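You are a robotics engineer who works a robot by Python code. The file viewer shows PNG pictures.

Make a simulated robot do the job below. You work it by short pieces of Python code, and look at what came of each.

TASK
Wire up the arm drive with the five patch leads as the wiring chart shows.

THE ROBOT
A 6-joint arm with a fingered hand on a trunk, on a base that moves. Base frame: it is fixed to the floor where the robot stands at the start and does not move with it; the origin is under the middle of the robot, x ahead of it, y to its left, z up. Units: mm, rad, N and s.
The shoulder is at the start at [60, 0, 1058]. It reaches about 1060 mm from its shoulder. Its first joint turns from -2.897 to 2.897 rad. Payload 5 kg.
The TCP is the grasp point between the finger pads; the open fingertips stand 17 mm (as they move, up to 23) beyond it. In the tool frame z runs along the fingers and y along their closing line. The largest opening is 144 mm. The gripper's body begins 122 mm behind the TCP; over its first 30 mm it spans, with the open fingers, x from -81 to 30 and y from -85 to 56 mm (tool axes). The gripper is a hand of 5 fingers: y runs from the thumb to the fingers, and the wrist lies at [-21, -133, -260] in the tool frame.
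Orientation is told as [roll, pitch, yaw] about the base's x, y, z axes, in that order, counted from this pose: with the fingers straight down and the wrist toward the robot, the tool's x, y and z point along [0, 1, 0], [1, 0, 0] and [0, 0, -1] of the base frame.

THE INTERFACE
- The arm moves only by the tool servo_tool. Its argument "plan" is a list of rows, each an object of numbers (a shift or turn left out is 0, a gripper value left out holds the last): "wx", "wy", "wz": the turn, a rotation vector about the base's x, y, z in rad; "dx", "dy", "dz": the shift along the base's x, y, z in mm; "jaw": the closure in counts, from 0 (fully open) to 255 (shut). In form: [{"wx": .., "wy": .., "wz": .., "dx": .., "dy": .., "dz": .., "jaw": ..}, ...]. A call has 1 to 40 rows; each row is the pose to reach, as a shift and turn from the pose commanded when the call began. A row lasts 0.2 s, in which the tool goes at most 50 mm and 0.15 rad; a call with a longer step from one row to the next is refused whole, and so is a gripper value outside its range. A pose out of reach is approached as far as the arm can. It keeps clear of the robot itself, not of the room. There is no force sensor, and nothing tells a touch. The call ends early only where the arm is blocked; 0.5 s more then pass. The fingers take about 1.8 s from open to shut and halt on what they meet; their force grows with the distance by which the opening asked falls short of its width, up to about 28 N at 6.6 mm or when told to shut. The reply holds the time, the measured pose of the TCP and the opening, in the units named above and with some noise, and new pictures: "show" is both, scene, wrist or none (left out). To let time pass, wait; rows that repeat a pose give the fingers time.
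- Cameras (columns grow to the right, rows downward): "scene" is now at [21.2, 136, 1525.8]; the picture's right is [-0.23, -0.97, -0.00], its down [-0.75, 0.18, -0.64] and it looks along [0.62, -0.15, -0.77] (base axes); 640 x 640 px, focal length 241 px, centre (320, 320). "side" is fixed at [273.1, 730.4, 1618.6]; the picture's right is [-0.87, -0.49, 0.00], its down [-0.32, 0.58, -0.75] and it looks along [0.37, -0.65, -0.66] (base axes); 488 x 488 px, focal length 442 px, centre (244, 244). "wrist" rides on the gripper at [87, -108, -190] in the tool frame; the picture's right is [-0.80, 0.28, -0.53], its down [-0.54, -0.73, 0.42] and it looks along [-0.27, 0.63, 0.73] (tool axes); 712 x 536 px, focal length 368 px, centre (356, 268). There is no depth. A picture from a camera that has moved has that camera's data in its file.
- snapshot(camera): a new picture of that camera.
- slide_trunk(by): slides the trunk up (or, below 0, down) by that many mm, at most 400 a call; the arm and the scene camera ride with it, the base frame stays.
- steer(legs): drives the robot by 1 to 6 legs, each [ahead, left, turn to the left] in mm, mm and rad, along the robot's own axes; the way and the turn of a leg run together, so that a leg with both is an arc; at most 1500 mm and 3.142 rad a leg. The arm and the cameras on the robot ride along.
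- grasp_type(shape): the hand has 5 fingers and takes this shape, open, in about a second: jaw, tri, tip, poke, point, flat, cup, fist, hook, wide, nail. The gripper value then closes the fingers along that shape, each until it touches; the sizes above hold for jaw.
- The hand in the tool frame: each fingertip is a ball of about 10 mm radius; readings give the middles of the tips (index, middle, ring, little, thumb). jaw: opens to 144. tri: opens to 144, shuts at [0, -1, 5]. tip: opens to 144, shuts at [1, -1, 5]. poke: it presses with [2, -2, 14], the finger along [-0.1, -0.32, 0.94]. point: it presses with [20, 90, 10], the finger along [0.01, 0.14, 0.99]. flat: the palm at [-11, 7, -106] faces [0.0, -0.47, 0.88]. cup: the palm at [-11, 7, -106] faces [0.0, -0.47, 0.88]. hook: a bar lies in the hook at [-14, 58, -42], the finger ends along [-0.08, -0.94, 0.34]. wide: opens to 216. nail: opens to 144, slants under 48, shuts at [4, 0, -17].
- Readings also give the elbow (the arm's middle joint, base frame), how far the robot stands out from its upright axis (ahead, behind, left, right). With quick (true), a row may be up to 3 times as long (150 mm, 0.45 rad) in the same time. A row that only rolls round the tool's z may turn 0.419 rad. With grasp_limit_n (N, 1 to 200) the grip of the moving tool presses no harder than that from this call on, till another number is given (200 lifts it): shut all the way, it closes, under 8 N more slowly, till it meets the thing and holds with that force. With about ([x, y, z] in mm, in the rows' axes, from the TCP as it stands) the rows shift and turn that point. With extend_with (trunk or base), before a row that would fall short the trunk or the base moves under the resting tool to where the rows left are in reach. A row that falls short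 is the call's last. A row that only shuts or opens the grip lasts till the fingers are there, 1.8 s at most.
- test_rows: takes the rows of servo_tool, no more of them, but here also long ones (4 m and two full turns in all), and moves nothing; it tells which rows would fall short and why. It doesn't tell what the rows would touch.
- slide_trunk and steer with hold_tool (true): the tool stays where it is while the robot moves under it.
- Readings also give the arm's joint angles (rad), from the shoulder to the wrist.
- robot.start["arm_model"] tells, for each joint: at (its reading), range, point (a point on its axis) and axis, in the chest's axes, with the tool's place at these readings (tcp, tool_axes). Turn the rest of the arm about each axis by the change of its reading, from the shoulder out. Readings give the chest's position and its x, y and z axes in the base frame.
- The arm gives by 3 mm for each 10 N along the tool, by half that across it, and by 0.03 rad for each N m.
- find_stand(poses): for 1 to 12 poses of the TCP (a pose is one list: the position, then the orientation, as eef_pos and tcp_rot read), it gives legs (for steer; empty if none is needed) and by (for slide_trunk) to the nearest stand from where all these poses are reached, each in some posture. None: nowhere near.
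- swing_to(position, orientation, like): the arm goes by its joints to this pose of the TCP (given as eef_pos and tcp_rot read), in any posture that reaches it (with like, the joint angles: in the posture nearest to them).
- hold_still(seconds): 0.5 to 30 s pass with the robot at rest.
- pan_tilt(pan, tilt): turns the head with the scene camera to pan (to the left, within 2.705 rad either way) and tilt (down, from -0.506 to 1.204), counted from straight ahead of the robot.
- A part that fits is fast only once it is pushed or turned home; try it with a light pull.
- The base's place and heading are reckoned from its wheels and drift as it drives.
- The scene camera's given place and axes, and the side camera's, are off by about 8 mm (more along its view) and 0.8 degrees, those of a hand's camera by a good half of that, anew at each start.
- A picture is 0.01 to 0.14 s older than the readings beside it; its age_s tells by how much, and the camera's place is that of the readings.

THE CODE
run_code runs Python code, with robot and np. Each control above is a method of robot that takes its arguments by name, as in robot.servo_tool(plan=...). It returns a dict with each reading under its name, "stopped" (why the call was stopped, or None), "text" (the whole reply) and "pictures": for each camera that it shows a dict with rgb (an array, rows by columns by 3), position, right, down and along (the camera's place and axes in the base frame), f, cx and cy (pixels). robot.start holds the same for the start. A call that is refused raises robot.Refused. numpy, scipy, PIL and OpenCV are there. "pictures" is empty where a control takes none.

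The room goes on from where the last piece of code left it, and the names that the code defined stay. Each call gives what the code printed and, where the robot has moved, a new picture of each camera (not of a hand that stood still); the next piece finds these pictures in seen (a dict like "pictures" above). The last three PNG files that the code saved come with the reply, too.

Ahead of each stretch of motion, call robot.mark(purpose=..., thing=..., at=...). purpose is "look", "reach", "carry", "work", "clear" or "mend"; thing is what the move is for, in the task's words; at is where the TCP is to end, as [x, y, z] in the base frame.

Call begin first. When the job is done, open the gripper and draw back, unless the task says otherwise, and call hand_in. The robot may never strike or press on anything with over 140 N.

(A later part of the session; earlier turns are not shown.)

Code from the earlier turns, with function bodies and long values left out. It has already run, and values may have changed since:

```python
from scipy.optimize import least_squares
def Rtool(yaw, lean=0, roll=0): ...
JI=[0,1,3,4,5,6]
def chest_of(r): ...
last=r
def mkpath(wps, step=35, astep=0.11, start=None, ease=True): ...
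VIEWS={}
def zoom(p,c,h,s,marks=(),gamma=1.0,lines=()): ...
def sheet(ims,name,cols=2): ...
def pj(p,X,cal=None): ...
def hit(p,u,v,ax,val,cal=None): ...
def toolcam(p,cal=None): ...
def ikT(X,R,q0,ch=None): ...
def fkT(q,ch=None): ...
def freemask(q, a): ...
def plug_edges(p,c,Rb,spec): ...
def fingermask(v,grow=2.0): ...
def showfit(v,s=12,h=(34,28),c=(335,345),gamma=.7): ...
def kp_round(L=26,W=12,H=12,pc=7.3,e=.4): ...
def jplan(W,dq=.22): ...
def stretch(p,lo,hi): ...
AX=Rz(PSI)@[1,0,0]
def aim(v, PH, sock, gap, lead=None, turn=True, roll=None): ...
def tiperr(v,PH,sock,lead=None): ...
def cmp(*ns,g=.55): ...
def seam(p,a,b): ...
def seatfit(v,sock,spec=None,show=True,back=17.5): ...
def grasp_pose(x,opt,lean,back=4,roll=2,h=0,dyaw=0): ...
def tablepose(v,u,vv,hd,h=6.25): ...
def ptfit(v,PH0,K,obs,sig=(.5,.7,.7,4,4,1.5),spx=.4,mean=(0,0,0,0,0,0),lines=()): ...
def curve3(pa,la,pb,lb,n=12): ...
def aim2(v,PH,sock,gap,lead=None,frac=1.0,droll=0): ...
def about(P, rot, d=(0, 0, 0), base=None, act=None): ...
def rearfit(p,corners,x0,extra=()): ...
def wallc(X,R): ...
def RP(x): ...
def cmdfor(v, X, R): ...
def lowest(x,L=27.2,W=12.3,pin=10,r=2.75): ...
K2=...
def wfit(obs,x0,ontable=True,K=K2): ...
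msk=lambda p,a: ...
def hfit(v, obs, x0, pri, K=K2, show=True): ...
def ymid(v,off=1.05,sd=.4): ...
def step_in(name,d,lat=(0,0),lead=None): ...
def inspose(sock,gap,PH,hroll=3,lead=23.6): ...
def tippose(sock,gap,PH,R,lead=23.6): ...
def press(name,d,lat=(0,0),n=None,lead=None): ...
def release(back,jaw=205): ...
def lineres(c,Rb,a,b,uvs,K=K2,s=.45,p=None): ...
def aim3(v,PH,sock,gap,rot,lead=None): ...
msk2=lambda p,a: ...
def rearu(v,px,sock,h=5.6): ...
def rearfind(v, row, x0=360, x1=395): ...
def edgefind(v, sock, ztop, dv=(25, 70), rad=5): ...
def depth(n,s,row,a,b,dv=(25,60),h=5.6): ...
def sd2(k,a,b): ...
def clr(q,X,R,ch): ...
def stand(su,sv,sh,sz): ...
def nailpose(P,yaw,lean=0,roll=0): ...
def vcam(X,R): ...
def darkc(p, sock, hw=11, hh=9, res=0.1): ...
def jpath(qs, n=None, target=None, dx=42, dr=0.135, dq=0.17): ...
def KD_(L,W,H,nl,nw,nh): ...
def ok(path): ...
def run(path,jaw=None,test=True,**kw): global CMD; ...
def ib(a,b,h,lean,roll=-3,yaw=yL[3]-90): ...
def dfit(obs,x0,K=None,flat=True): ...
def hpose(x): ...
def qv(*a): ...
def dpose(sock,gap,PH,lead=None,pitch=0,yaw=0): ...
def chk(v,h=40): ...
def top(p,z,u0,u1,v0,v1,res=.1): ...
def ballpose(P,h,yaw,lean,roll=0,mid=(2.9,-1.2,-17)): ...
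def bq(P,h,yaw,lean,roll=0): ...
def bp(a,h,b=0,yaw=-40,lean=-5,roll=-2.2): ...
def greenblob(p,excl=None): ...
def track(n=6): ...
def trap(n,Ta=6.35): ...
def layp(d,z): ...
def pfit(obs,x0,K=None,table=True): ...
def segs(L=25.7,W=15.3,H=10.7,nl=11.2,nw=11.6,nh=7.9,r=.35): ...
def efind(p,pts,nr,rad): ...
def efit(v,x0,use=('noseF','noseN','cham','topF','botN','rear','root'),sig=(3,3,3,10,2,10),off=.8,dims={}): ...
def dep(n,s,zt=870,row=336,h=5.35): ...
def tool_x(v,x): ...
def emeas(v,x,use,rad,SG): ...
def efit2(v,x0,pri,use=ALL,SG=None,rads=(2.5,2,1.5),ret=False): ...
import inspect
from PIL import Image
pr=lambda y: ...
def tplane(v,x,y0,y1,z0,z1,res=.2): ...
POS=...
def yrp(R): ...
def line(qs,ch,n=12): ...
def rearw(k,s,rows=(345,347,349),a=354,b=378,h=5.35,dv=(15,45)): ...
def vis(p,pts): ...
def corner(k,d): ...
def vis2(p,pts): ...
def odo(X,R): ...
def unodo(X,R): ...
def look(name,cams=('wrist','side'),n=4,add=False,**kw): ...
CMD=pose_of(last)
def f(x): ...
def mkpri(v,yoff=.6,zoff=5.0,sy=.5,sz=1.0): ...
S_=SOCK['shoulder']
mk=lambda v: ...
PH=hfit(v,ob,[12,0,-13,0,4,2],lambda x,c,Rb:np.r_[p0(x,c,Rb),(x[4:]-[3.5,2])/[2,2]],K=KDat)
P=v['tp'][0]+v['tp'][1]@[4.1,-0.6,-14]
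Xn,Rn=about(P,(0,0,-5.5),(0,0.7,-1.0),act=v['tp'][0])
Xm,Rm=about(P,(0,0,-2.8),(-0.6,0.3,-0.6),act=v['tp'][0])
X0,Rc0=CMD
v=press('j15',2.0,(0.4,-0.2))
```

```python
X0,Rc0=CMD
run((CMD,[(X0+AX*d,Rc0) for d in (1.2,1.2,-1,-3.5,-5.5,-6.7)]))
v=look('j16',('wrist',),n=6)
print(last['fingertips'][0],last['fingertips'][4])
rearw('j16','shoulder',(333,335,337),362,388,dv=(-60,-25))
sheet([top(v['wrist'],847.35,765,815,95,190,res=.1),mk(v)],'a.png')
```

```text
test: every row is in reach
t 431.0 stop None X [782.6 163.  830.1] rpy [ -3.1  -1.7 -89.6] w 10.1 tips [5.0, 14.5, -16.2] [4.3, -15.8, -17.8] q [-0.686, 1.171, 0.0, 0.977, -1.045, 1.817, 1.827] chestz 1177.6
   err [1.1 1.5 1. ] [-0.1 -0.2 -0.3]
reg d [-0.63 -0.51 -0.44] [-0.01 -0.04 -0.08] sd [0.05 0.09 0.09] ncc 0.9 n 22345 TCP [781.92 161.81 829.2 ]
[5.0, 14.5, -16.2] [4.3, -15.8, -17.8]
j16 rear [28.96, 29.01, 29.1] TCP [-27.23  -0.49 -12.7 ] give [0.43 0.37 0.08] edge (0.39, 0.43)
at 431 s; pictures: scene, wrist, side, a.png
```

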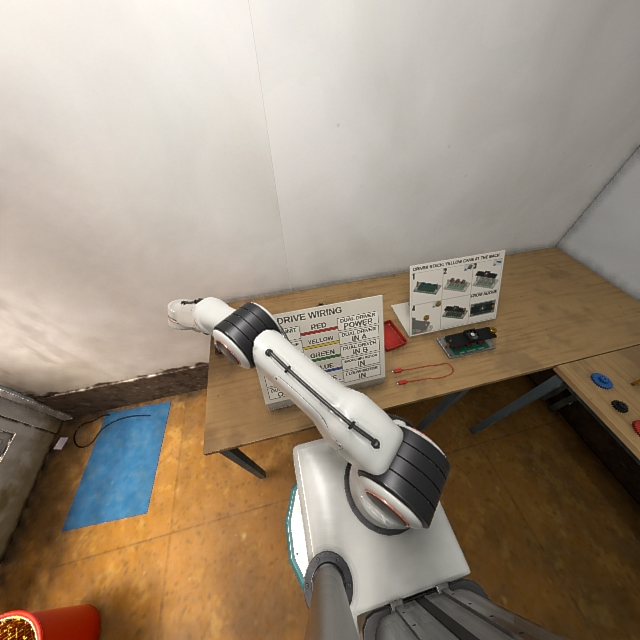

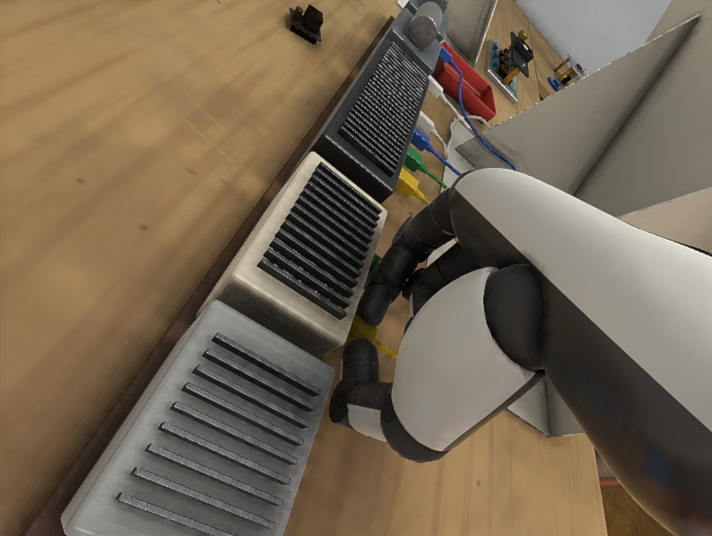

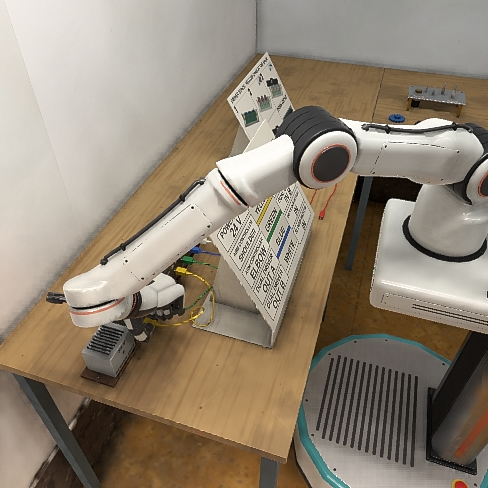

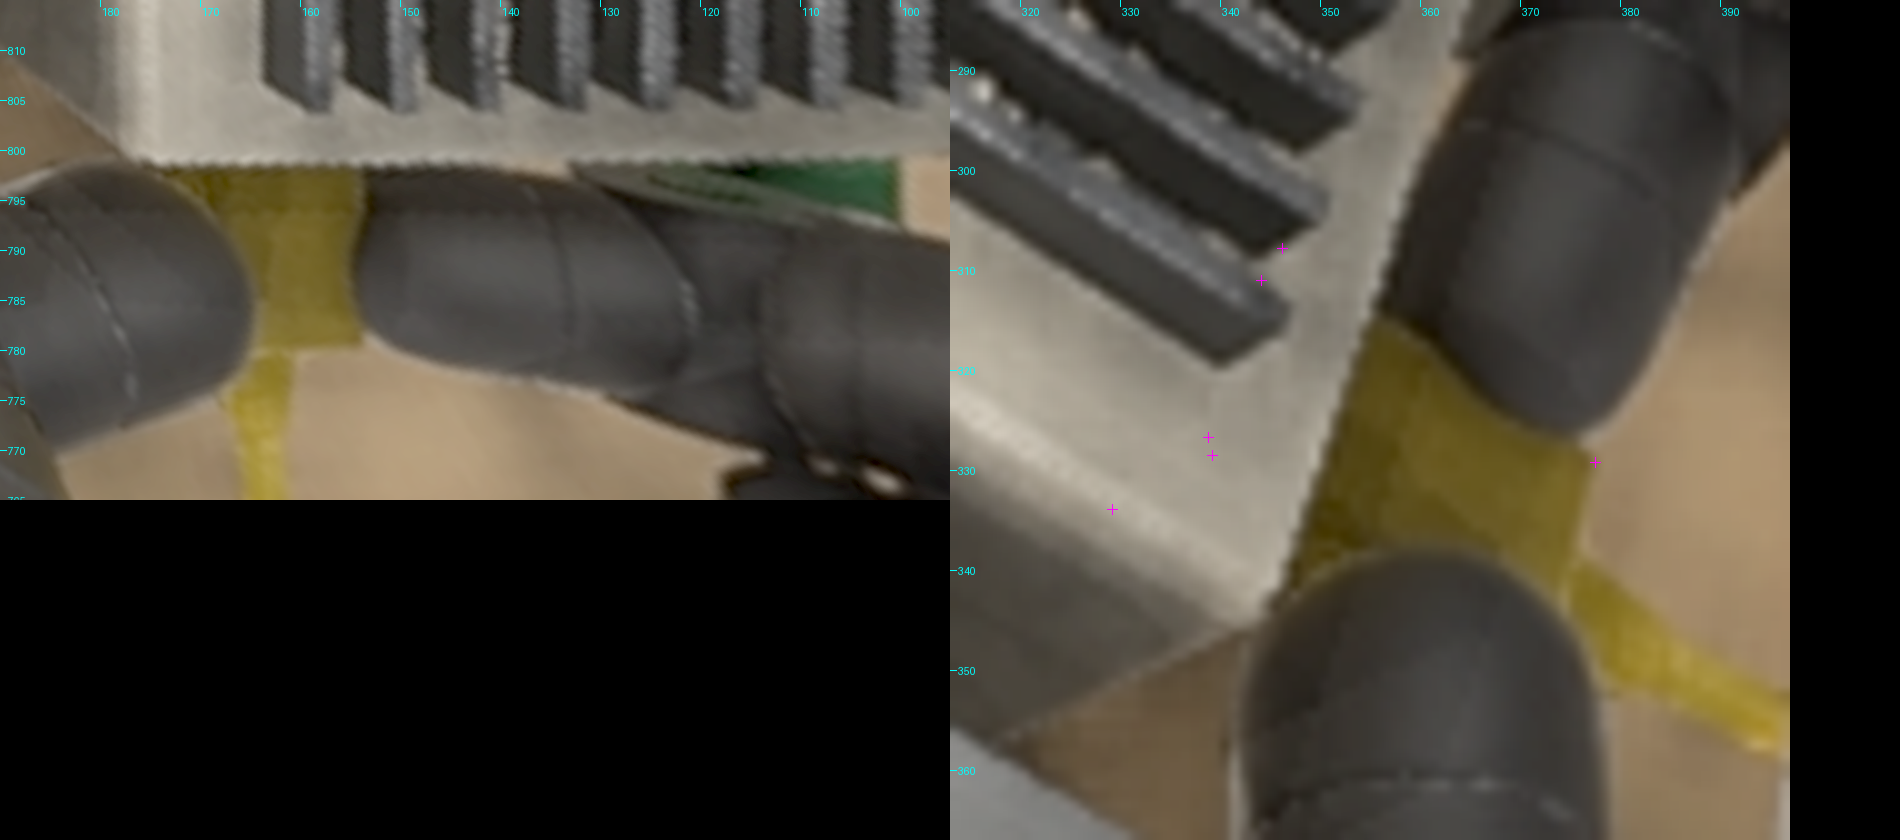

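```python
for n in ('g10','g11','g12','g13','g14','h1','h2','h3','h4'):
    w=VIEWS[n];X,R=w['tp'];tp=np.array(w['r']['fingertips']);print(n,w['r']['time_s'],X.round(1),yrp(R),(X+R@(tp[0]+tp[4])/2).round(1),w['r']['width'],np.array(w['r']['joint angles'])[JI])
def simp(path,q,ch,every=2):
    qs=[q]
    for i,(X,R) in enumerate(path[1]):
        q,e=ikT(X,R,q,ch);qs.append(q)
        if i%every==0 or i==len(path[1])-1: c=clr(q,X,R,ch);print(i,X.round(),yrp(R),q[JI].round(2),round(e),c['chart1'],c['chart2'])
    print('max dq',np.abs(np.diff(qs,axis=0)).max(0).round(2));return q
X0,Rc0=CMD
print('--- up');p1=mkpath([(X0+[-3,1,30],Rc0),(np.array([770,185,960.]),Rtool(-80,0,0)),(np.array([700,200,1150.]),Rtool(-60,0,0)),(np.array([620,130,1230.]),Rtool(-50,0,0))],step=45,astep=.13,start=CMD)
q=simp(p1,np.array(last['joint angles']),chest_of(last),3)
chB=stand(295,-75,.4,1177.5);Xh,Rh=fkT(q,chB)
print('--- over');Xp,Rp=ballpose((514,-393),50,0,-4,-2)
p2=mkpath([(np.array([720,-100,1230.]),Rtool(-45,0,0)),(np.array([630,-370,1170.]),Rtool(-25,0,0)),(np.array([540,-410,980.]),Rtool(-5,-2,-1)),(Xp,Rp)],step=42,astep=.12,start=(Xh,Rh))
q2=simp(p2,q,chB,2)
```

```text
g10 305.3 [ 979.3 -501.7 1320.5] [ -6.  -0. -60.] [ 984.1 -497.9 1338.1] 12.1 [ 0.41  0.51  0.87 -0.91  1.53  0.18]
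g11 335.9 [1000.    94.5 1243. ] [ -6.  -0. -60.] [1004.5   98.8 1259.2] 10.2 [-0.55  0.81  0.57 -1.5   2.29  0.58]
g12 344.0 [ 998.2   93.7 1211.8] [ -6.  -0. -60.] [1002.7   98.  1228.1] 10.2 [-0.55  0.76  0.74 -1.4   2.15  0.75]
g13 347.4 [ 838.8  -30.4 1114.6] [ -6.  -0. -60.] [ 843.3  -26.1 1130.9] 10.2 [-0.51  0.15  1.87 -1.13  1.53  1.33]
g14 350.7 [759.6 110.  869.8] [ -6.  -4. -96.] [765.8 112.  885.9] 10.2 [-0.76  0.79  1.61 -0.88  1.66  2.11]
h1 363.4 [981.2  63.4 902.6] [-40.  -1. -41.] [979.2  62.3 900.2] 132.3 [-0.58  1.28  0.69 -1.48  2.02  0.55]
h2 371.9 [938.7  10.5 826.6] [-40.  -1. -42.] [935.8   8.7 822.7] 28.6 [-0.55  1.19  1.08 -1.35  1.72  0.9 ]
h3 374.9 [939.7  11.7 823.2] [-40.  -1. -42.] [936.5   9.7 820.1] 10.5 [-0.55  1.2   1.07 -1.35  1.72  0.9 ]
h4 378.3 [767.6 -43.2 885.1] [ -6.  -1. -96.] [769.1 -42.7 880.3] 10.5 [-0.5   0.55  1.97 -0.9   1.36  2.11]
--- up
0 [779. 162. 852.] [ -3.  -2. -89.] [-0.69  1.12  1.01 -1.05  1.83  1.81] 0 (262, 131, 166, 269) (684, 720, 688, 770)
3 [772. 181. 937.] [ -1.  -0. -82.] [-0.73  0.92  1.16 -1.08  1.8   1.76] 0 (331, 190, 131, 251) (694, 752, 706, 795)
6 [ 743.  195. 1061.] [  0.   0. -70.] [-0.79  0.65  1.29 -1.15  1.84  1.57] 0 (409, 280, 129, 274) (694, 796, 731, 841)
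9 [ 689.  197. 1166.] [  0.   0. -58.] [-0.87  0.39  1.42 -1.21  1.9   1.37] 0 (421, 369, 201, 327) (694, 836, 763, 886)
12 [ 636.  147. 1219.] [  0.   0. -52.] [-0.89  0.12  1.65 -1.22  1.87  1.28] 0 (421, 409, 243, 342) (694, 847, 748, 875)
13 [ 620.  130. 1230.] [  0.   0. -50.] [-0.9   0.04  1.72 -1.22  1.87  1.25] 0 (421, 420, 256, 346) (694, 849, 742, 869)
max dq [0.03 0.1  0.   0.08 0.03 0.02 0.08]
--- over
0 [ 744.  182. 1231.] [  0.   0. -50.] [-0.87 -0.01  1.77 -1.21  1.83  1.25] 0 (313, 405, 251, 372) (644, 822, 753, 891)
2 [ 743.  138. 1231.] [  0.   0. -49.] [-0.8  -0.11  1.88 -1.19  1.77  1.22] 0 (313, 391, 240, 348) (644, 809, 713, 852)
4 [ 740.   89. 1231.] [  0.   0. -48.] [-0.72 -0.21  1.98 -1.17  1.69  1.17] 0 (313, 380, 237, 327) (644, 793, 671, 809)
6 [ 736.   34. 1231.] [  0.   0. -47.] [-0.6  -0.33  2.08 -1.13  1.61  1.09] 0 (313, 375, 236, 310) (644, 767, 624, 761)
8 [ 729.  -28. 1230.] [  0.   0. -46.] [-0.44 -0.44  2.17 -1.08  1.49  0.97] 0 (313, 376, 236, 302) (644, 725, 573, 709)
10 [ 720.  -96. 1230.] [  0.   0. -45.] [-0.21 -0.54  2.23 -0.97  1.35  0.79] 0 (313, 377, 235, 301) (644, 677, 520, 654)
12 [ 705. -178. 1225.] [  0.   0. -40.] [ 0.15 -0.62  2.3  -0.7   1.1   0.4 ] 0 (313, 377, 230, 295) (644, 622, 460, 592)
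14 [ 680. -269. 1210.] [  0.   0. -34.] [ 0.6  -0.6   2.32 -0.24  0.91 -0.23] 0 (313, 372, 219, 284) (644, 569, 403, 529)
16 [ 650. -342. 1188.] [  0.   0. -29.] [ 0.93 -0.48  2.3   0.14  0.88 -0.85] 0 (313, 365, 209, 272) (644, 536, 369, 486)
18 [ 620. -377. 1158.] [ -0.  -0. -23.] [ 1.12 -0.39  2.3   0.34  0.93 -1.29] 0 (313, 358, 206, 262) (644, 523, 358, 471)
20 [ 585. -396. 1099.] [ -1.  -1. -16.] [ 1.27 -0.27  2.37  0.53  0.94 -1.73] 0 (313, 340, 195, 245) (644, 507, 349, 461)
22 [ 555. -407. 1028.] [-2. -1. -9.] [ 1.39 -0.11  2.42  0.68  0.92 -2.13] 0 (313, 327, 193, 240) (644, 494, 340, 456)
24 [ 538. -410.  970.] [-2. -1. -5.] [ 1.45  0.05  2.43  0.8   0.89 -2.42] 0 (313, 317, 184, 233) (644, 481, 327, 450)
26 [ 527. -408.  921.] [-3. -1. -3.] [ 1.48  0.19  2.45  0.94  0.85 -2.65] 0 (313, 303, 170, 220) (644, 470, 315, 441)
28 [ 520. -404.  876.] [-3. -2. -1.] [ 1.51  0.32  2.45  1.07  0.81 -2.86] 0 (313, 287, 156, 207) (644, 457, 303, 432)
30 [ 516. -397.  833.] [-4. -2.  0.] [ 1.51  0.45  2.43  1.16  0.79 -3.  ] 5 (313, 270, 138, 191) (640, 440, 290, 422)
max dq [0.23 0.09 0.   0.05 0.24 0.13 0.34]
at 431 s; pictures: none, as the robot has not moved
```

```python
for su,sv in [(295,-75),(270,-70),(260,-40),(240,-60),(240,-20)]:
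    ch=stand(su,sv,.4,1177.5);print('stand',su,sv,'leg',round(np.hypot(455-su,273-sv)-319))
    for yw in (0,-10,-18):
        X,R=ballpose((514,-393),10.3,yw,-4,-2);q,e=ikT(X,R,qv(1.5,.5,2.4,1.2,.8,-2.8),ch);print('   pick',yw,q[JI].round(2),round(e,1))
    for k,(X,R,q0) in {'lay':(np.array([998,230,1243.]),Rtool(-60,-6,0),qv(-.55,.8,.6,-1.5,2.2,.6)),'tip':(np.array([940,150,823.]),Rtool(-42,-40,0),qv(-.55,1.2,1.07,-1.35,1.7,.9)),'pow':POS['pow'],'outB':(np.array([790,-123,846.]),Rtool(-89,-3,0),qv(-.4,.6,2.,-1.,1.3,2.1)),'m1':(np.array([790,-223,846.]),Rtool(-89,-3,0),qv(-.1,.6,2.,-1.,1.3,2.1))}.items():
        q,e=ikT(X,R,q0,ch);print('   ',k,q[JI].round(2),round(e,1),clr(q,X,R,ch)['chart1'],clr(q,X,R,ch)['wall'])
```

```text
stand 295 -75 leg 64
   pick 0 [ 1.49  0.58  2.36  1.18  0.76 -3.  ] 16.3
   pick -10 [ 1.49  0.55  2.41  1.38  0.71 -3.  ] 20.0
   pick -18 [ 1.48  0.53  2.45  1.54  0.67 -3.  ] 23.6
    lay [-0.63  1.03  0.21 -1.69  2.51  0.39] 12.8 (213, 297, 410, 536) (197, 78)
    tip [-0.62  1.35  0.76 -1.39  1.92  0.72] 0.0 (107, 135, 347, 445) (172, 128)
    pow [-0.53  0.67  1.94 -1.    1.23  2.21] 0.0 (288, 88, 115, 226) (338, 232)
    outB [-0.19  0.55  2.14 -1.15  1.    2.19] 0.0 (296, 82, 98, 221) (334, 229)
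    m1 [ 0.04  0.54  2.16 -1.28  0.9   2.16] 0.0 (296, 82, 98, 221) (334, 229)
stand 270 -70 leg 71
   pick 0 [ 1.43  0.59  2.34  1.25  0.74 -3.  ] 14.0
   pick -10 [ 1.42  0.56  2.39  1.46  0.69 -3.  ] 18.0
   pick -18 [ 1.4   0.54  2.43  1.62  0.65 -3.  ] 21.8
    lay [-0.6   1.03  0.21 -1.61  2.4   0.47] 22.2 (222, 294, 410, 536) (211, 78)
    tip [-0.59  1.46  0.56 -1.44  1.99  0.6 ] 0.0 (87, 118, 347, 445) (172, 128)
    pow [-0.5   0.7   1.88 -1.02  1.25  2.16] 0.0 (299, 85, 115, 226) (338, 232)
    outB [-0.17  0.59  2.06 -1.14  1.02  2.14] 0.0 (309, 80, 98, 221) (334, 229)
    m1 [ 0.05  0.58  2.08 -1.26  0.92  2.1 ] 0.0 (310, 80, 98, 221) (334, 229)
stand 260 -40 leg 50
   pick 0 [ 1.42  0.62  2.27  1.26  0.76 -3.  ] 7.3
   pick -10 [ 1.41  0.6   2.33  1.47  0.7  -3.  ] 11.3
   pick -18 [ 1.39  0.58  2.37  1.63  0.66 -3.  ] 15.0
    lay [-0.56  1.03  0.21 -1.6   2.39  0.44] 17.8 (224, 298, 410, 536) (205, 78)
    tip [-0.55  1.4   0.66 -1.42  1.91  0.65] 0.0 (107, 132, 347, 445) (172, 128)
    pow [-0.44  0.69  1.89 -1.05  1.22  2.15] 0.0 (304, 87, 115, 226) (338, 232)
    outB [-0.1   0.6   2.04 -1.17  1.    2.11] 0.0 (314, 79, 98, 221) (334, 229)
    m1 [ 0.12  0.6   2.04 -1.28  0.9   2.06] 0.0 (314, 79, 98, 221) (334, 229)
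stand 240 -60 leg 77
   pick 0 [ 1.35  0.6   2.31  1.33  0.73 -3.  ] 10.2
   pick -10 [ 1.34  0.58  2.36  1.54  0.68 -3.  ] 14.5
   pick -18 [ 1.32  0.56  2.4   1.71  0.64 -3.  ] 18.4
    lay [-0.57  1.04  0.21 -1.52  2.28  0.54] 32.4 (232, 291, 410, 536) (227, 78)
    tip [-0.56  1.64  0.21 -1.54  2.12  0.39] 4.0 (76, 98, 344, 445) (178, 128)
    pow [-0.45  0.74  1.8  -1.04  1.27  2.1 ] 0.0 (309, 83, 115, 226) (338, 232)
    outB [-0.14  0.63  1.97 -1.14  1.05  2.07] 0.0 (322, 77, 98, 221) (334, 229)
    m1 [ 0.07  0.63  1.98 -1.24  0.94  2.03] 0.0 (322, 77, 98, 221) (334, 229)
stand 240 -20 leg 44
   pick 0 [ 1.38  0.65  2.23  1.3   0.76 -3.  ] 1.9
   pick -10 [ 1.37  0.62  2.28  1.51  0.69 -3.  ] 6.1
   pick -18 [ 1.35  0.6   2.32  1.68  0.65 -3.  ] 10.1
    lay [-0.52  1.03  0.21 -1.55  2.32  0.46] 21.3 (232, 299, 410, 536) (211, 78)
    tip [-0.52  1.45  0.58 -1.44  1.91  0.6 ] 0.0 (109, 130, 347, 445) (172, 128)
    pow [-0.39  0.71  1.86 -1.07  1.21  2.11] 0.0 (313, 86, 115, 226) (338, 232)
    outB [-0.05  0.63  1.98 -1.18  1.    2.06] 0.0 (322, 77, 98, 221) (334, 229)
    m1 [ 0.15  0.64  1.97 -1.27  0.9   2.  ] 0.0 (322, 77, 98, 221) (334, 229)
at 431 s; pictures: none, as the robot has not moved
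```

```python
def circ(p,c,r,n=24):
    C=p['CM'][0];d=(c-C)/np.linalg.norm(c-C);a=np.cross(d,[1,0,0]);a/=np.linalg.norm(a);b=np.cross(d,a)
    return [pj(p,c+r*(np.cos(t)*a+np.sin(t)*b)) for t in np.linspace(0,2*np.pi,n+1)]
ims=[]
for n in ('j12','j4'):
    w=VIEWS[n];p=toolcam(w['wrist']);tp=np.array(w['r']['fingertips']);print(tp[0],tp[4])
    ims.append(zoom(p,(385,335),(75,135),4,gamma=.5,lines=[circ(p,tp[0],10),circ(p,tp[4],10)]))
w=VIEWS['c6'];p=toolcam(w['wrist']);tp=np.array(w['r']['fingertips']);print(tp[0],tp[4])
ims.append(zoom(p,(385,335),(75,135),4,gamma=.5,lines=[circ(p,tp[0],10),circ(p,tp[4],10)]))
sheet(ims,'a.png',3)
```

```text
[  5.   14.6 -16.5] [  3.2 -15.9 -18.3]
[  9.4  14.4 -15.5] [  3.5 -16.2 -17.8]
[  5.   12.  -16.3] [  1.6 -15.5 -18.6]
at 431 s; pictures: a.png
```

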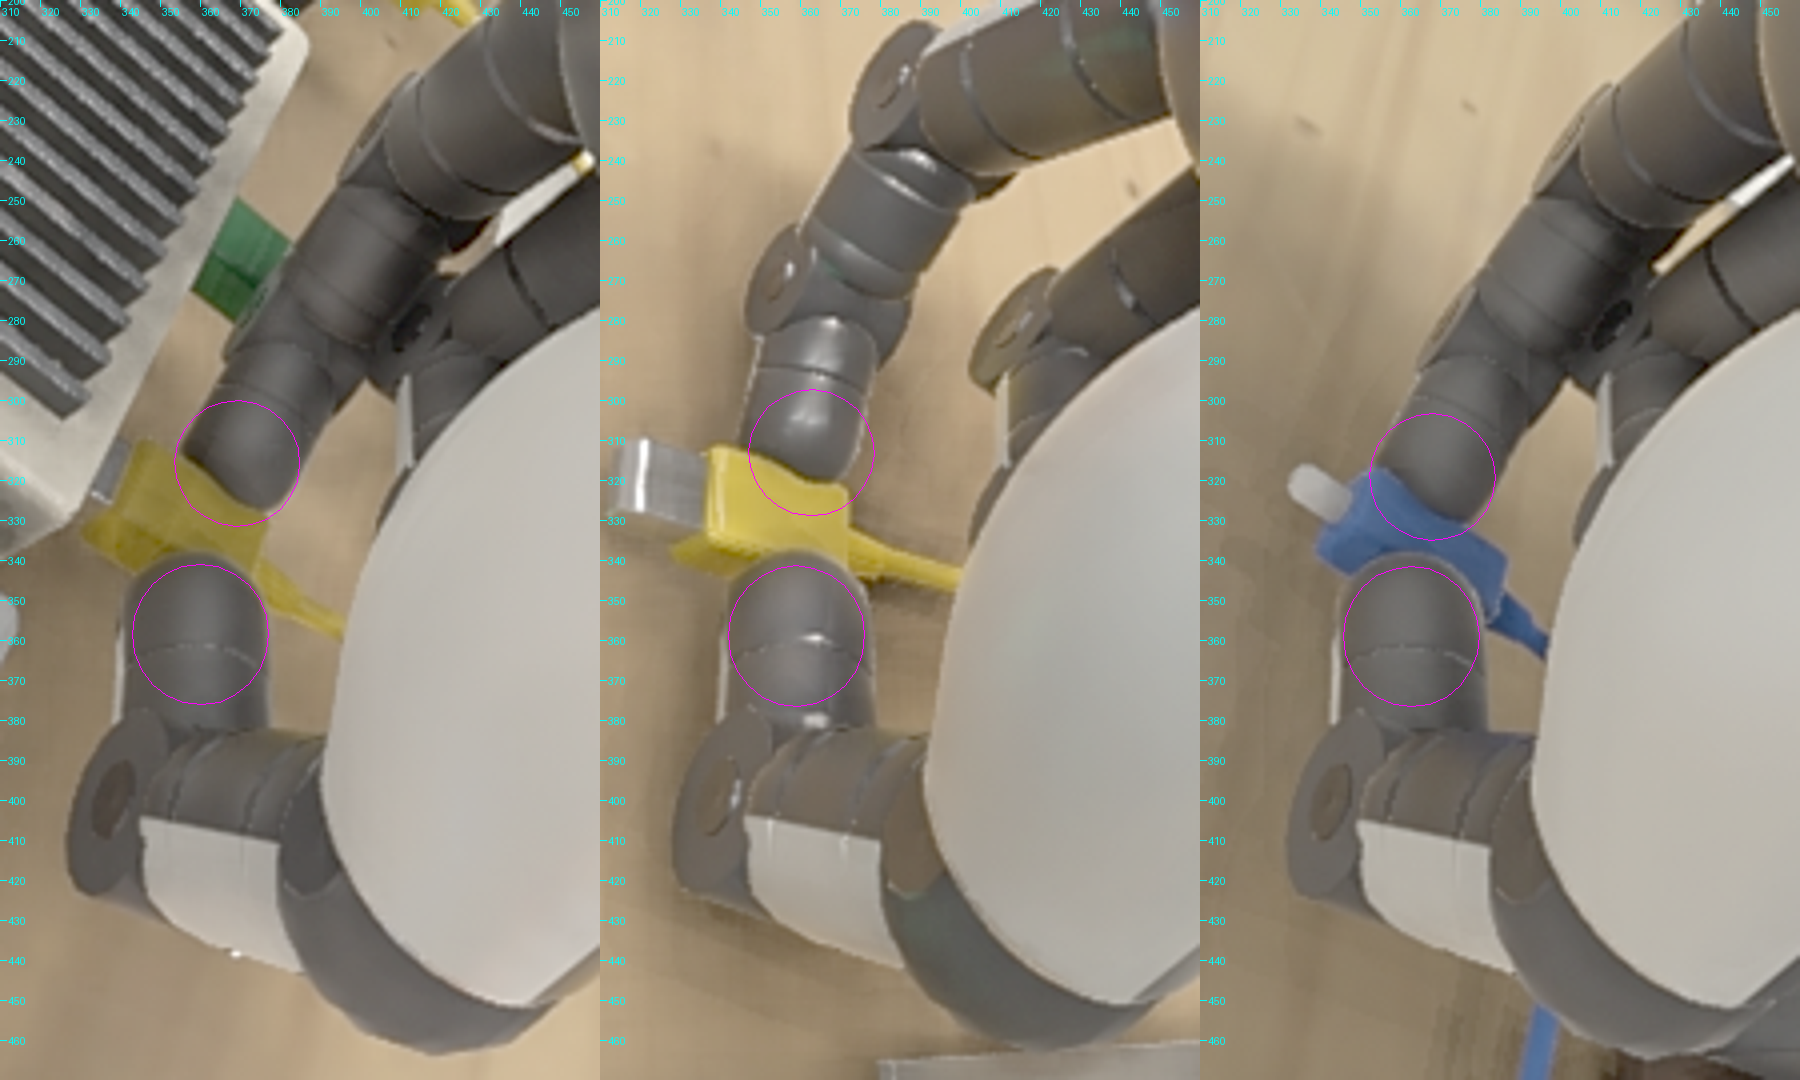

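```python
ims=[]
for n in ('j2','j3','f7','f4','f10','f12'):
    w=VIEWS[n]
    if 'side' not in w: print(n,'no side');continue
    p=w['side'];X,R=w['tp'];tp=np.array(w['r']['fingertips']);print(n,yrp(R),R.T@(X-p['CM'][0])/np.linalg.norm(X-p['CM'][0]),tp[0])
    ims.append(zoom(p,pj(p,X+R@[3,25,-30]),24,13,gamma=.55,lines=[circ(p,X+R@tp[0],10),circ(p,X+R@tp[4],10)]))
sheet(ims,'a.png',3)
```

```text
j2 [-4. -2. 63.] [-0.29 -0.44  0.85] [  3.3  24.4 -16.2]
j3 [-4. -2. 68.] [-0.23 -0.45  0.86] [  3.3  24.4 -16.2]
f7 no side
f4 no side
f10 no side
f12 no side
at 431 s; pictures: a.png
```

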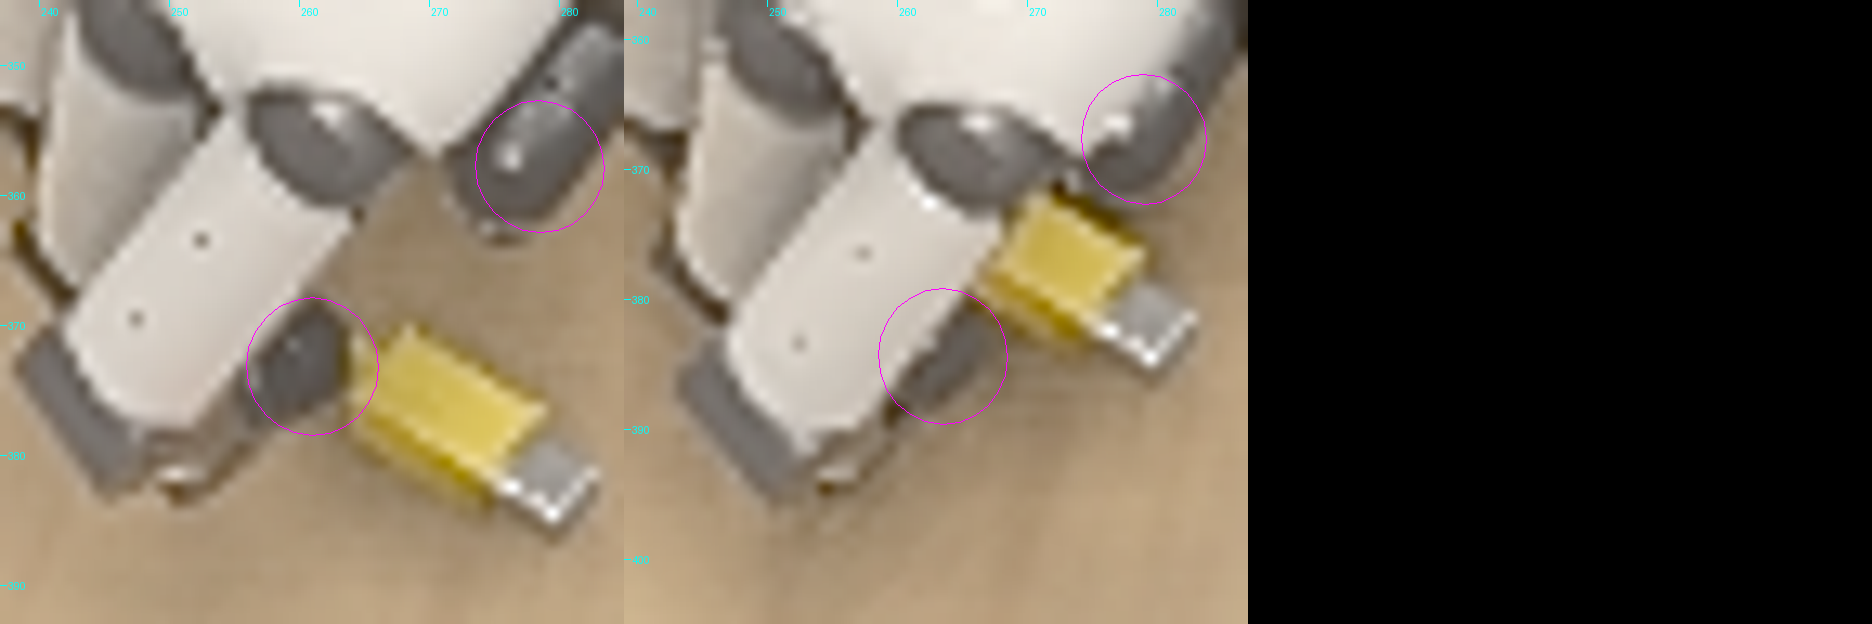

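```python
p=toolcam(VIEWS['j12']['wrist'])
for x in (8,11,14.2): print(x,[hit(p,*a,0,x).round(1) for a in [(338,400),(333,423.5),(326.5,410),(345,378)]])
print('shell outer edge',[hit(p,*a,0,3.2).round(1) for a in [(346,429),(365,437),(385,444),(400,460),(420,464)]])
ims=[]
for n in ('j2','j7','j11'):
    w=VIEWS[n];X,R=w['tp'];tp=np.array(w['r']['fingertips'])
    pw=toolcam(w['wrist']);ims.append(zoom(pw,(385,335),(75,135),3,gamma=.5))
    if 'side' in w:
        p=w['side'];print(n,R.T@(X-p['CM'][0])/np.linalg.norm(X-p['CM'][0]))
        ims.append(zoom(p,pj(p,X+R@[3,-25 if n!='j2' else 0,-30]),(22,40),10,gamma=.55,lines=[circ(p,X+R@tp[0],10),circ(p,X+R@tp[4],10)]))
sheet(ims[:4],'a.png',4)
```

```text
8 [array([  8. , -43.4, -17.1]), array([  8. , -56.5, -20.1]), array([  8. , -47.4,  -6.6]), array([  8. , -30.5, -17. ])]
11 [array([ 11. , -46. , -23.7]), array([ 11. , -58.6, -26.6]), array([ 11. , -49.8, -13.6]), array([ 11. , -33.5, -23.5])]
14.2 [array([ 14.2, -48.7, -30.7]), array([ 14.2, -60.8, -33.5]), array([ 14.2, -52.3, -21. ]), array([ 14.2, -36.7, -30.6])]
shell outer edge [array([  3.2, -58. , -26.4]), array([  3.2, -63.8, -46.5]), array([  3.2, -68.1, -63.6]), array([  3.2, -74.9, -75.7]), array([  3.2, -76.7, -87.6])]
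j2 [-0.29 -0.44  0.85]
j7 [0.47 0.39 0.79]
at 431 s; pictures: a.png
```

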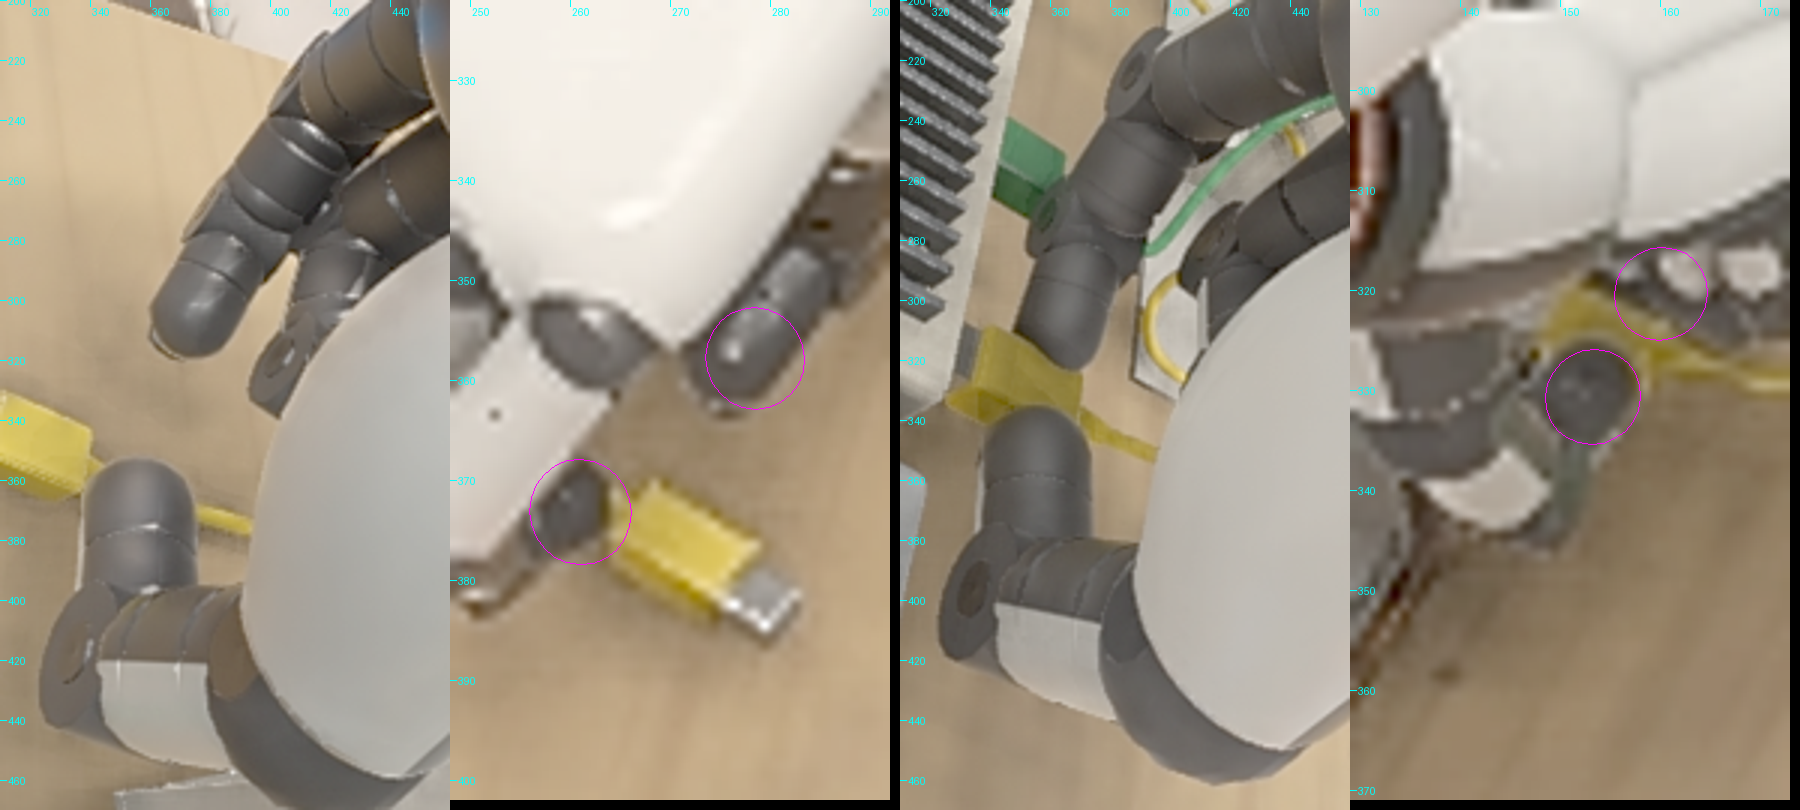

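```python
def tri_tool(n,pw,ps,off=np.zeros(3)):
    w=VIEWS[n];X,R=w['tp'];a=toolcam(w['wrist'])
    s=least_squares(lambda c:np.r_[(pj(a,c)-pw)/.8,(pj(w['side'],X+R@(c+off))-ps)/.7],np.array([10.,0,-20]));return s.x.round(1),s.fun.round(1)
print('index DIP +x disc',tri_tool('j2',(376,271),(253.5,380)),'ball',VIEWS['j2']['r']['fingertips'][0])
print('index PIP +x disc',tri_tool('j2',(408,224),(248,380)))
print('thumb +x disc',tri_tool('j7',(333.5,398),(150.7,341),np.array([-21,0,0])),'ball',VIEWS['j7']['r']['fingertips'][4])
print('thumb +x disc j2',tri_tool('j2',(333,418),(289.5,346)),'ball',VIEWS['j2']['r']['fingertips'][4])
```

```text
index DIP +x disc (array([ 10.3,  48.1, -18.6]), array([1.6, 0.7, 2.4, 3.4])) ball [3.3, 24.4, -16.2]
index PIP +x disc (array([ 13.1,  70.4, -50.1]), array([1.4, 0.6, 2. , 3. ]))
thumb +x disc (array([ 14.5, -46.6, -25.4]), array([ 0.3, -0.5, -0.9,  1.9])) ball [8.0, -16.0, -17.8]
thumb +x disc j2 (array([ 11.2, -56.2, -26.7]), array([1.5, 0.7, 3.1, 5. ])) ball [3.5, -26.3, -18.0]
at 431 s; pictures: none, as the robot has not moved
```

```python
ims=[]
for n in ('g11','g12','g13','g14','g20','h1'):
    w=VIEWS[n];p=w['side'] if 'side' in w else w['wrist'];print(n,'side' in w)
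    ims.append(zoom(p,(150,240),(100,110),2.8,gamma=.7) if 'side' in w else Image.fromarray(p['rgb']).resize((560,421)))
sheet(ims,'a.png',3)
sheet([Image.fromarray(VIEWS[n]['wrist']['rgb']) for n in ('g14','g20','h1','h2')],'b.png',2)
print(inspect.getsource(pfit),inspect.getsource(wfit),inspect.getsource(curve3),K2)
```

```text
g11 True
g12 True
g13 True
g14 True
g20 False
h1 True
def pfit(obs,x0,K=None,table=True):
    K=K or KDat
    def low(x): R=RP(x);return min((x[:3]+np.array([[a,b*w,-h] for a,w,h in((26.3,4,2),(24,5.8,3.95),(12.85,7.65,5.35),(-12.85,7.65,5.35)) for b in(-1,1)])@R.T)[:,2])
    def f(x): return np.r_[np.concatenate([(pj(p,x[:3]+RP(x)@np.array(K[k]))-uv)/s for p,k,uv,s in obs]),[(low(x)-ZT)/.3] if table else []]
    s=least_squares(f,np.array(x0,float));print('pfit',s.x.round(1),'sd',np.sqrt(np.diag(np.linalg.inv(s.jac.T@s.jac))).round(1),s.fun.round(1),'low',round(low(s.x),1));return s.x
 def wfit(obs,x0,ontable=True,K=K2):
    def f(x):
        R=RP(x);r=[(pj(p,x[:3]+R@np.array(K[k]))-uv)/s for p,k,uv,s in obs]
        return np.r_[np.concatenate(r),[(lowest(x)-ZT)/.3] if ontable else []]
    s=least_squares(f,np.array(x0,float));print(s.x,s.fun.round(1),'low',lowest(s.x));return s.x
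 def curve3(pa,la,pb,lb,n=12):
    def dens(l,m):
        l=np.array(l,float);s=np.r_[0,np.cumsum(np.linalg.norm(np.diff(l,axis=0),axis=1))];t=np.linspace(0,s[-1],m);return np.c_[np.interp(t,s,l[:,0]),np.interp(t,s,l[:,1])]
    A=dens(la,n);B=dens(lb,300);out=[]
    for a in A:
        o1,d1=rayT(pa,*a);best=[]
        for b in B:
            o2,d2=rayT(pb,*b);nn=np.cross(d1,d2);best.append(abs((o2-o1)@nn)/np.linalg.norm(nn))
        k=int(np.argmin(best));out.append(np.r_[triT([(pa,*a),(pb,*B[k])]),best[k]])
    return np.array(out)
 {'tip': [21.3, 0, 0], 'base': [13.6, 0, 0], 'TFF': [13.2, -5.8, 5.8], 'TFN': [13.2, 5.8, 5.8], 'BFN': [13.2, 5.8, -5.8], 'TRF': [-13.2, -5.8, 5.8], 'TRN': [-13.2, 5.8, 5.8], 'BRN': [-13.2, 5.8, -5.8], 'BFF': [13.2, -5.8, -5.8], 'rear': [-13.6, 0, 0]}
at 431 s; pictures: a.png, b.png
```

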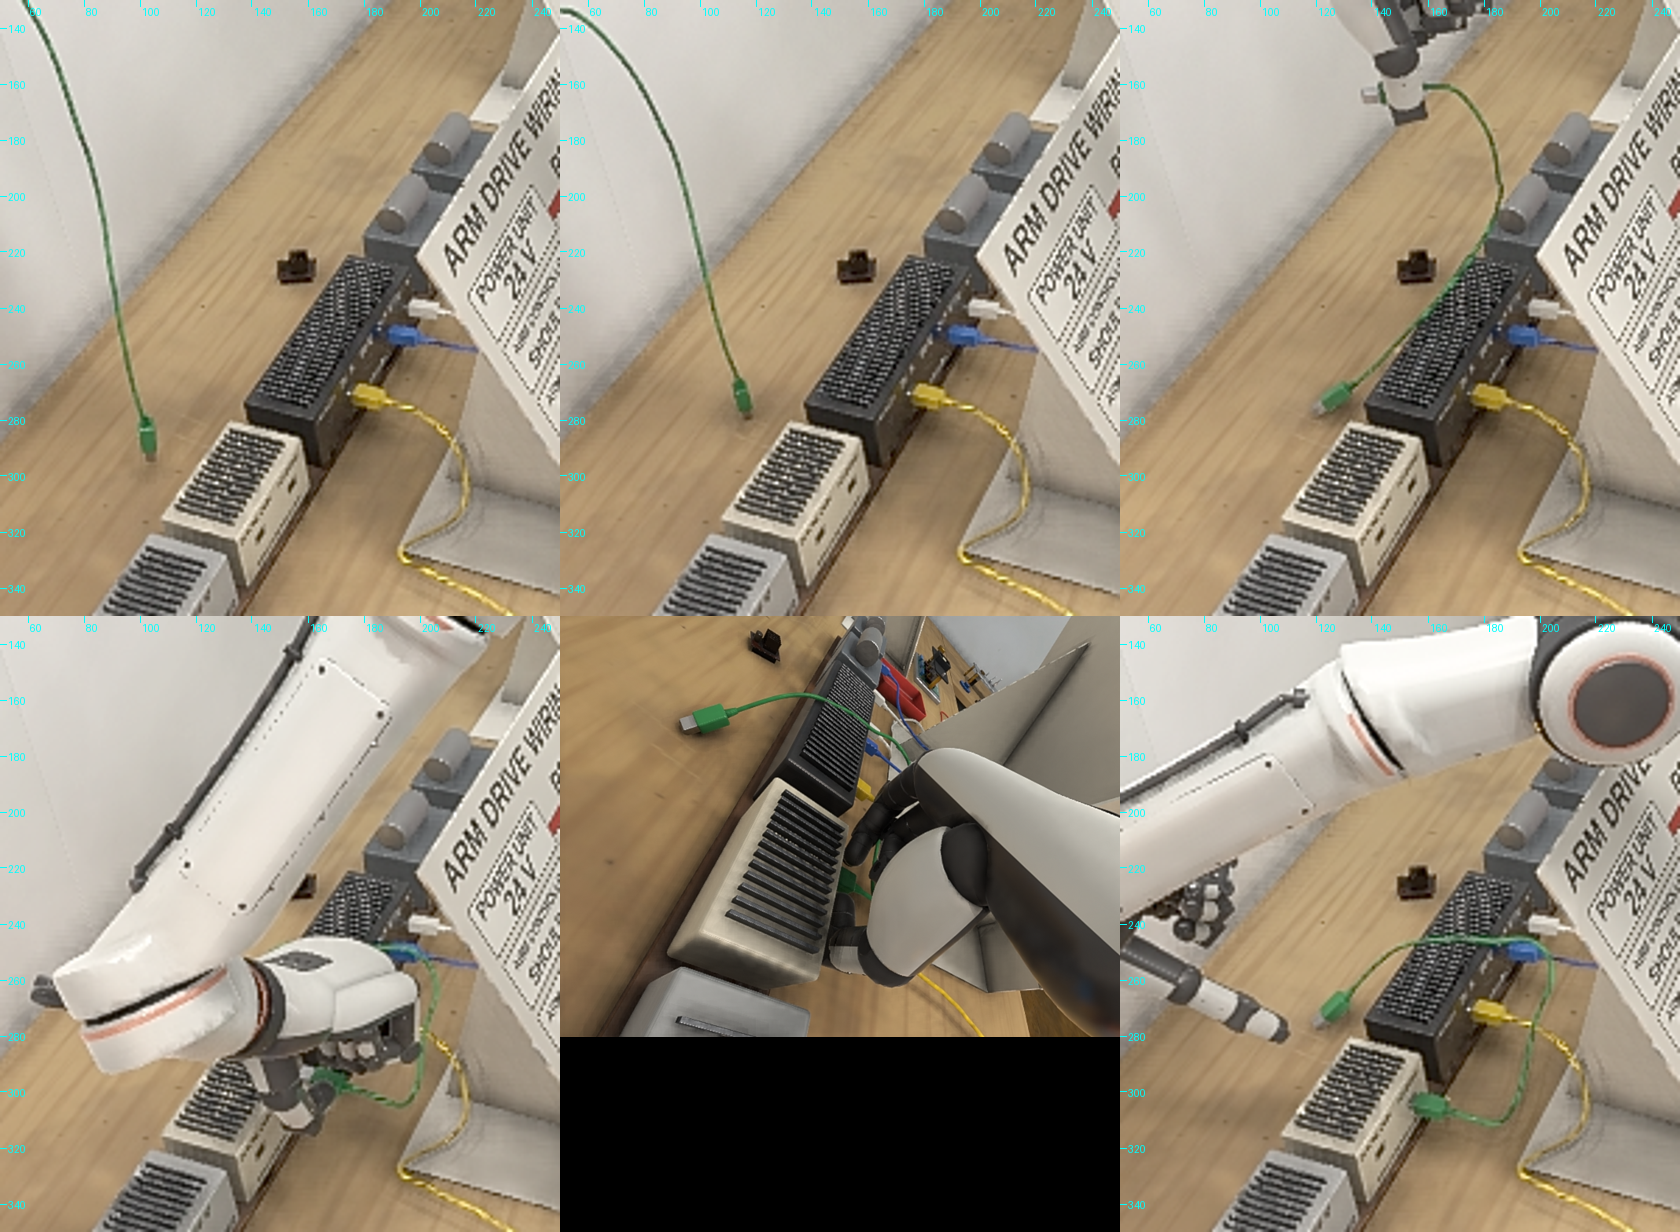

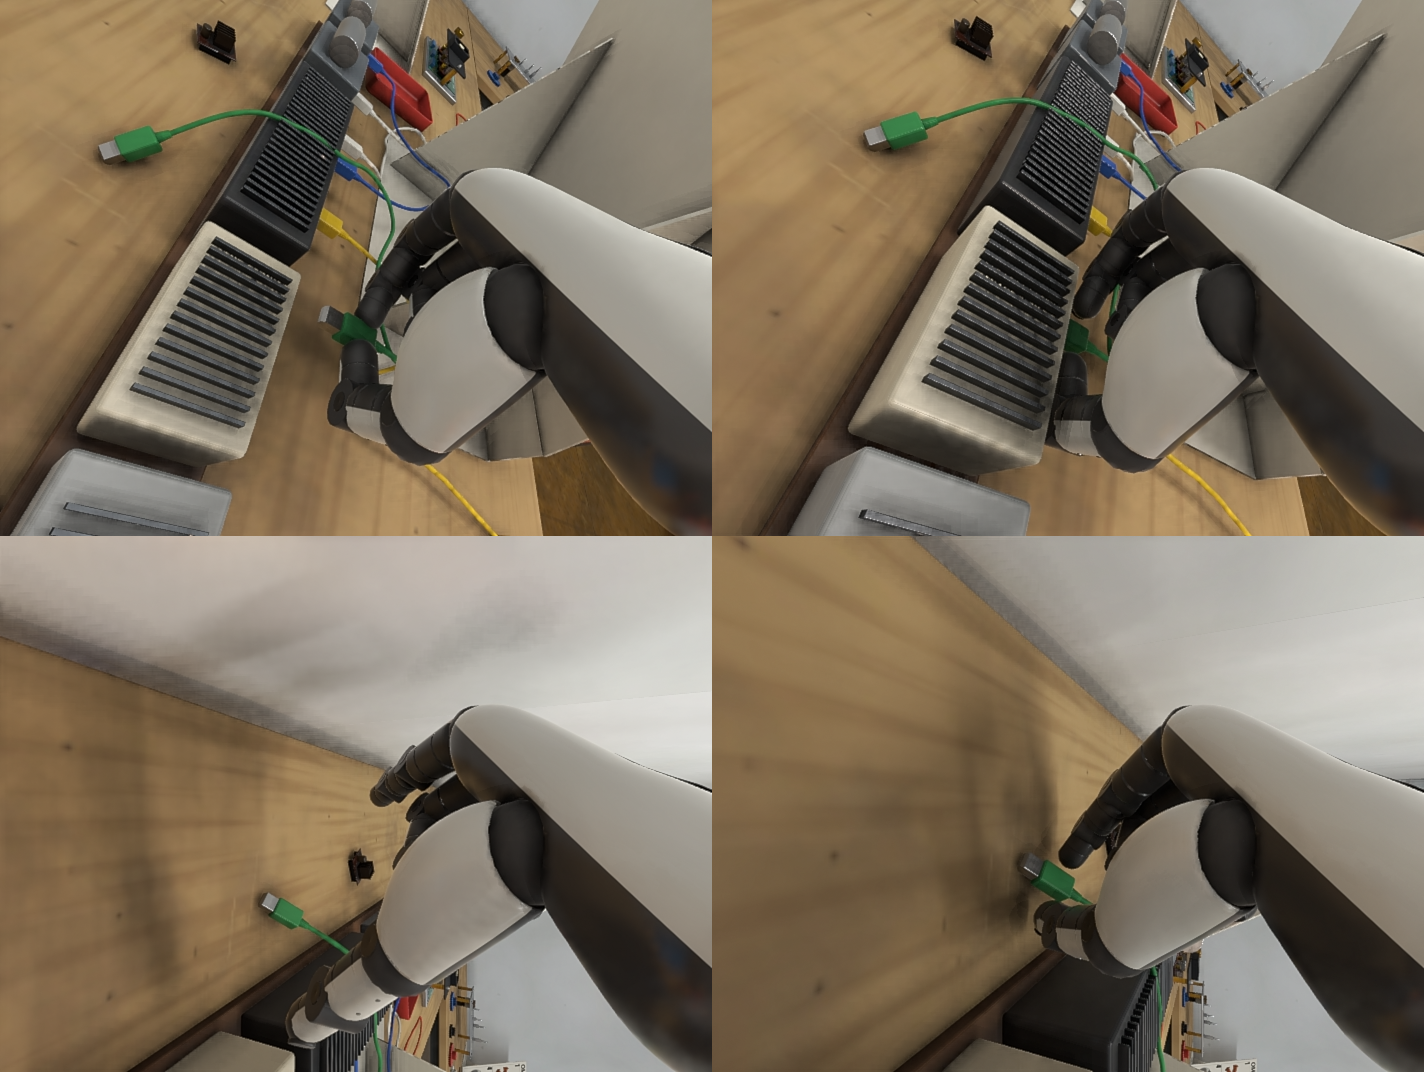

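```python
p=VIEWS['j2']['wrist'];print('leg foot',[hit(p,*a,2,0).round() for a in [(107,402),(122,402),(110,390)]])
chB=stand(298,-60,.4,1177.5)
for yw in (5,0,-10):
  for ln in (-4,0,4,8):
    X,R=ballpose((514,-393),10.3,yw,ln,-2);q,e=ikT(X,R,qv(1.5,.5,2.4,1.2,.8,-2.8),chB);qn,en=ikT(X,R,qv(1.5,.5,2.4,-1.9,-.8,.1),chB);print(yw,ln,q[JI].round(2),round(e,1),qn[JI].round(2),round(en,1))
for X,R in [(np.array([981,250,1245.]),Rtool(-30,0,0)),(np.array([940,184,823.]),Rtool(-42,-40,0)),(np.array([940,184,823.]),Rtool(-35,-33,0))]:
    q,e=ikT(X,R,qv(-.55,1.2,1.07,-1.35,1.7,.9),chB);print(q[JI].round(2),round(e,1),clr(q,X,R,chB))
```

```text
leg foot [array([456., 277.,   0.]), array([484., 276.,   0.]), array([458., 303.,   0.])]
5 -4 [ 1.51  0.61  2.29  1.07  0.8  -3.  ] 12.0 [ 1.53  0.61  2.33 -1.55 -0.81  0.41] 0.0
5 0 [ 1.53  0.63  2.28  1.04  0.84 -3.  ] 1.0 [ 1.53  0.63  2.28 -1.66 -0.84  0.57] 0.0
5 4 [ 1.53  0.66  2.23  0.94  0.87 -2.89] 0.0 [ 1.53  0.66  2.23 -1.75 -0.87  0.71] 0.0
5 8 [ 1.53  0.68  2.18  0.84  0.92 -2.78] 0.0 [ 1.53  0.68  2.18 -1.82 -0.92  0.85] 0.0
0 -4 [ 1.51  0.6   2.32  1.16  0.77 -3.  ] 13.3 [ 1.53  0.6   2.37 -1.45 -0.79  0.37] 0.0
0 0 [ 1.53  0.62  2.31  1.13  0.81 -3.  ] 2.5 [ 1.53  0.62  2.32 -1.56 -0.81  0.53] 0.0
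0 4 [ 1.54  0.64  2.27  1.04  0.84 -2.9 ] 0.0 [ 1.54  0.64  2.27 -1.66 -0.84  0.68] 0.0
0 8 [ 1.54  0.67  2.22  0.93  0.89 -2.79] 0.0 [ 1.54  0.67  2.22 -1.75 -0.89  0.82] 0.0
-10 -4 [ 1.5   0.57  2.38  1.36  0.71 -3.  ] 16.9 [ 1.53  0.58  2.43 -1.22 -0.76  0.29] 0.0
-10 0 [ 1.53  0.59  2.37  1.33  0.76 -3.  ] 6.5 [ 1.54  0.6   2.39 -1.35 -0.77  0.45] 0.0
-10 4 [ 1.55  0.62  2.34  1.26  0.79 -2.95] 0.0 [ 1.55  0.62  2.34 -1.47 -0.79  0.61] 0.0
-10 8 [ 1.56  0.65  2.29  1.14  0.83 -2.82] 0.0 [ 1.56  0.65  2.29 -1.57 -0.83  0.75] 0.0
[-0.62  0.49  1.09 -1.06  1.56  0.77] 0.0 {'chart1': (310, 392, 387, 483), 'chart2': (652, 796, 802, 947), 'wall': (259, 183)}
[-0.64  1.4   0.67 -1.41  1.98  0.67] 0.0 {'chart1': (101, 151, 362, 465), 'chart2': (648, 743, 761, 909), 'wall': (172, 128)}
[-0.65  1.18  1.06 -1.28  1.6   0.97] 0.0 {'chart1': (169, 165, 332, 430), 'chart2': (652, 747, 748, 896), 'wall': (212, 161)}
at 431 s; pictures: none, as the robot has not moved
```

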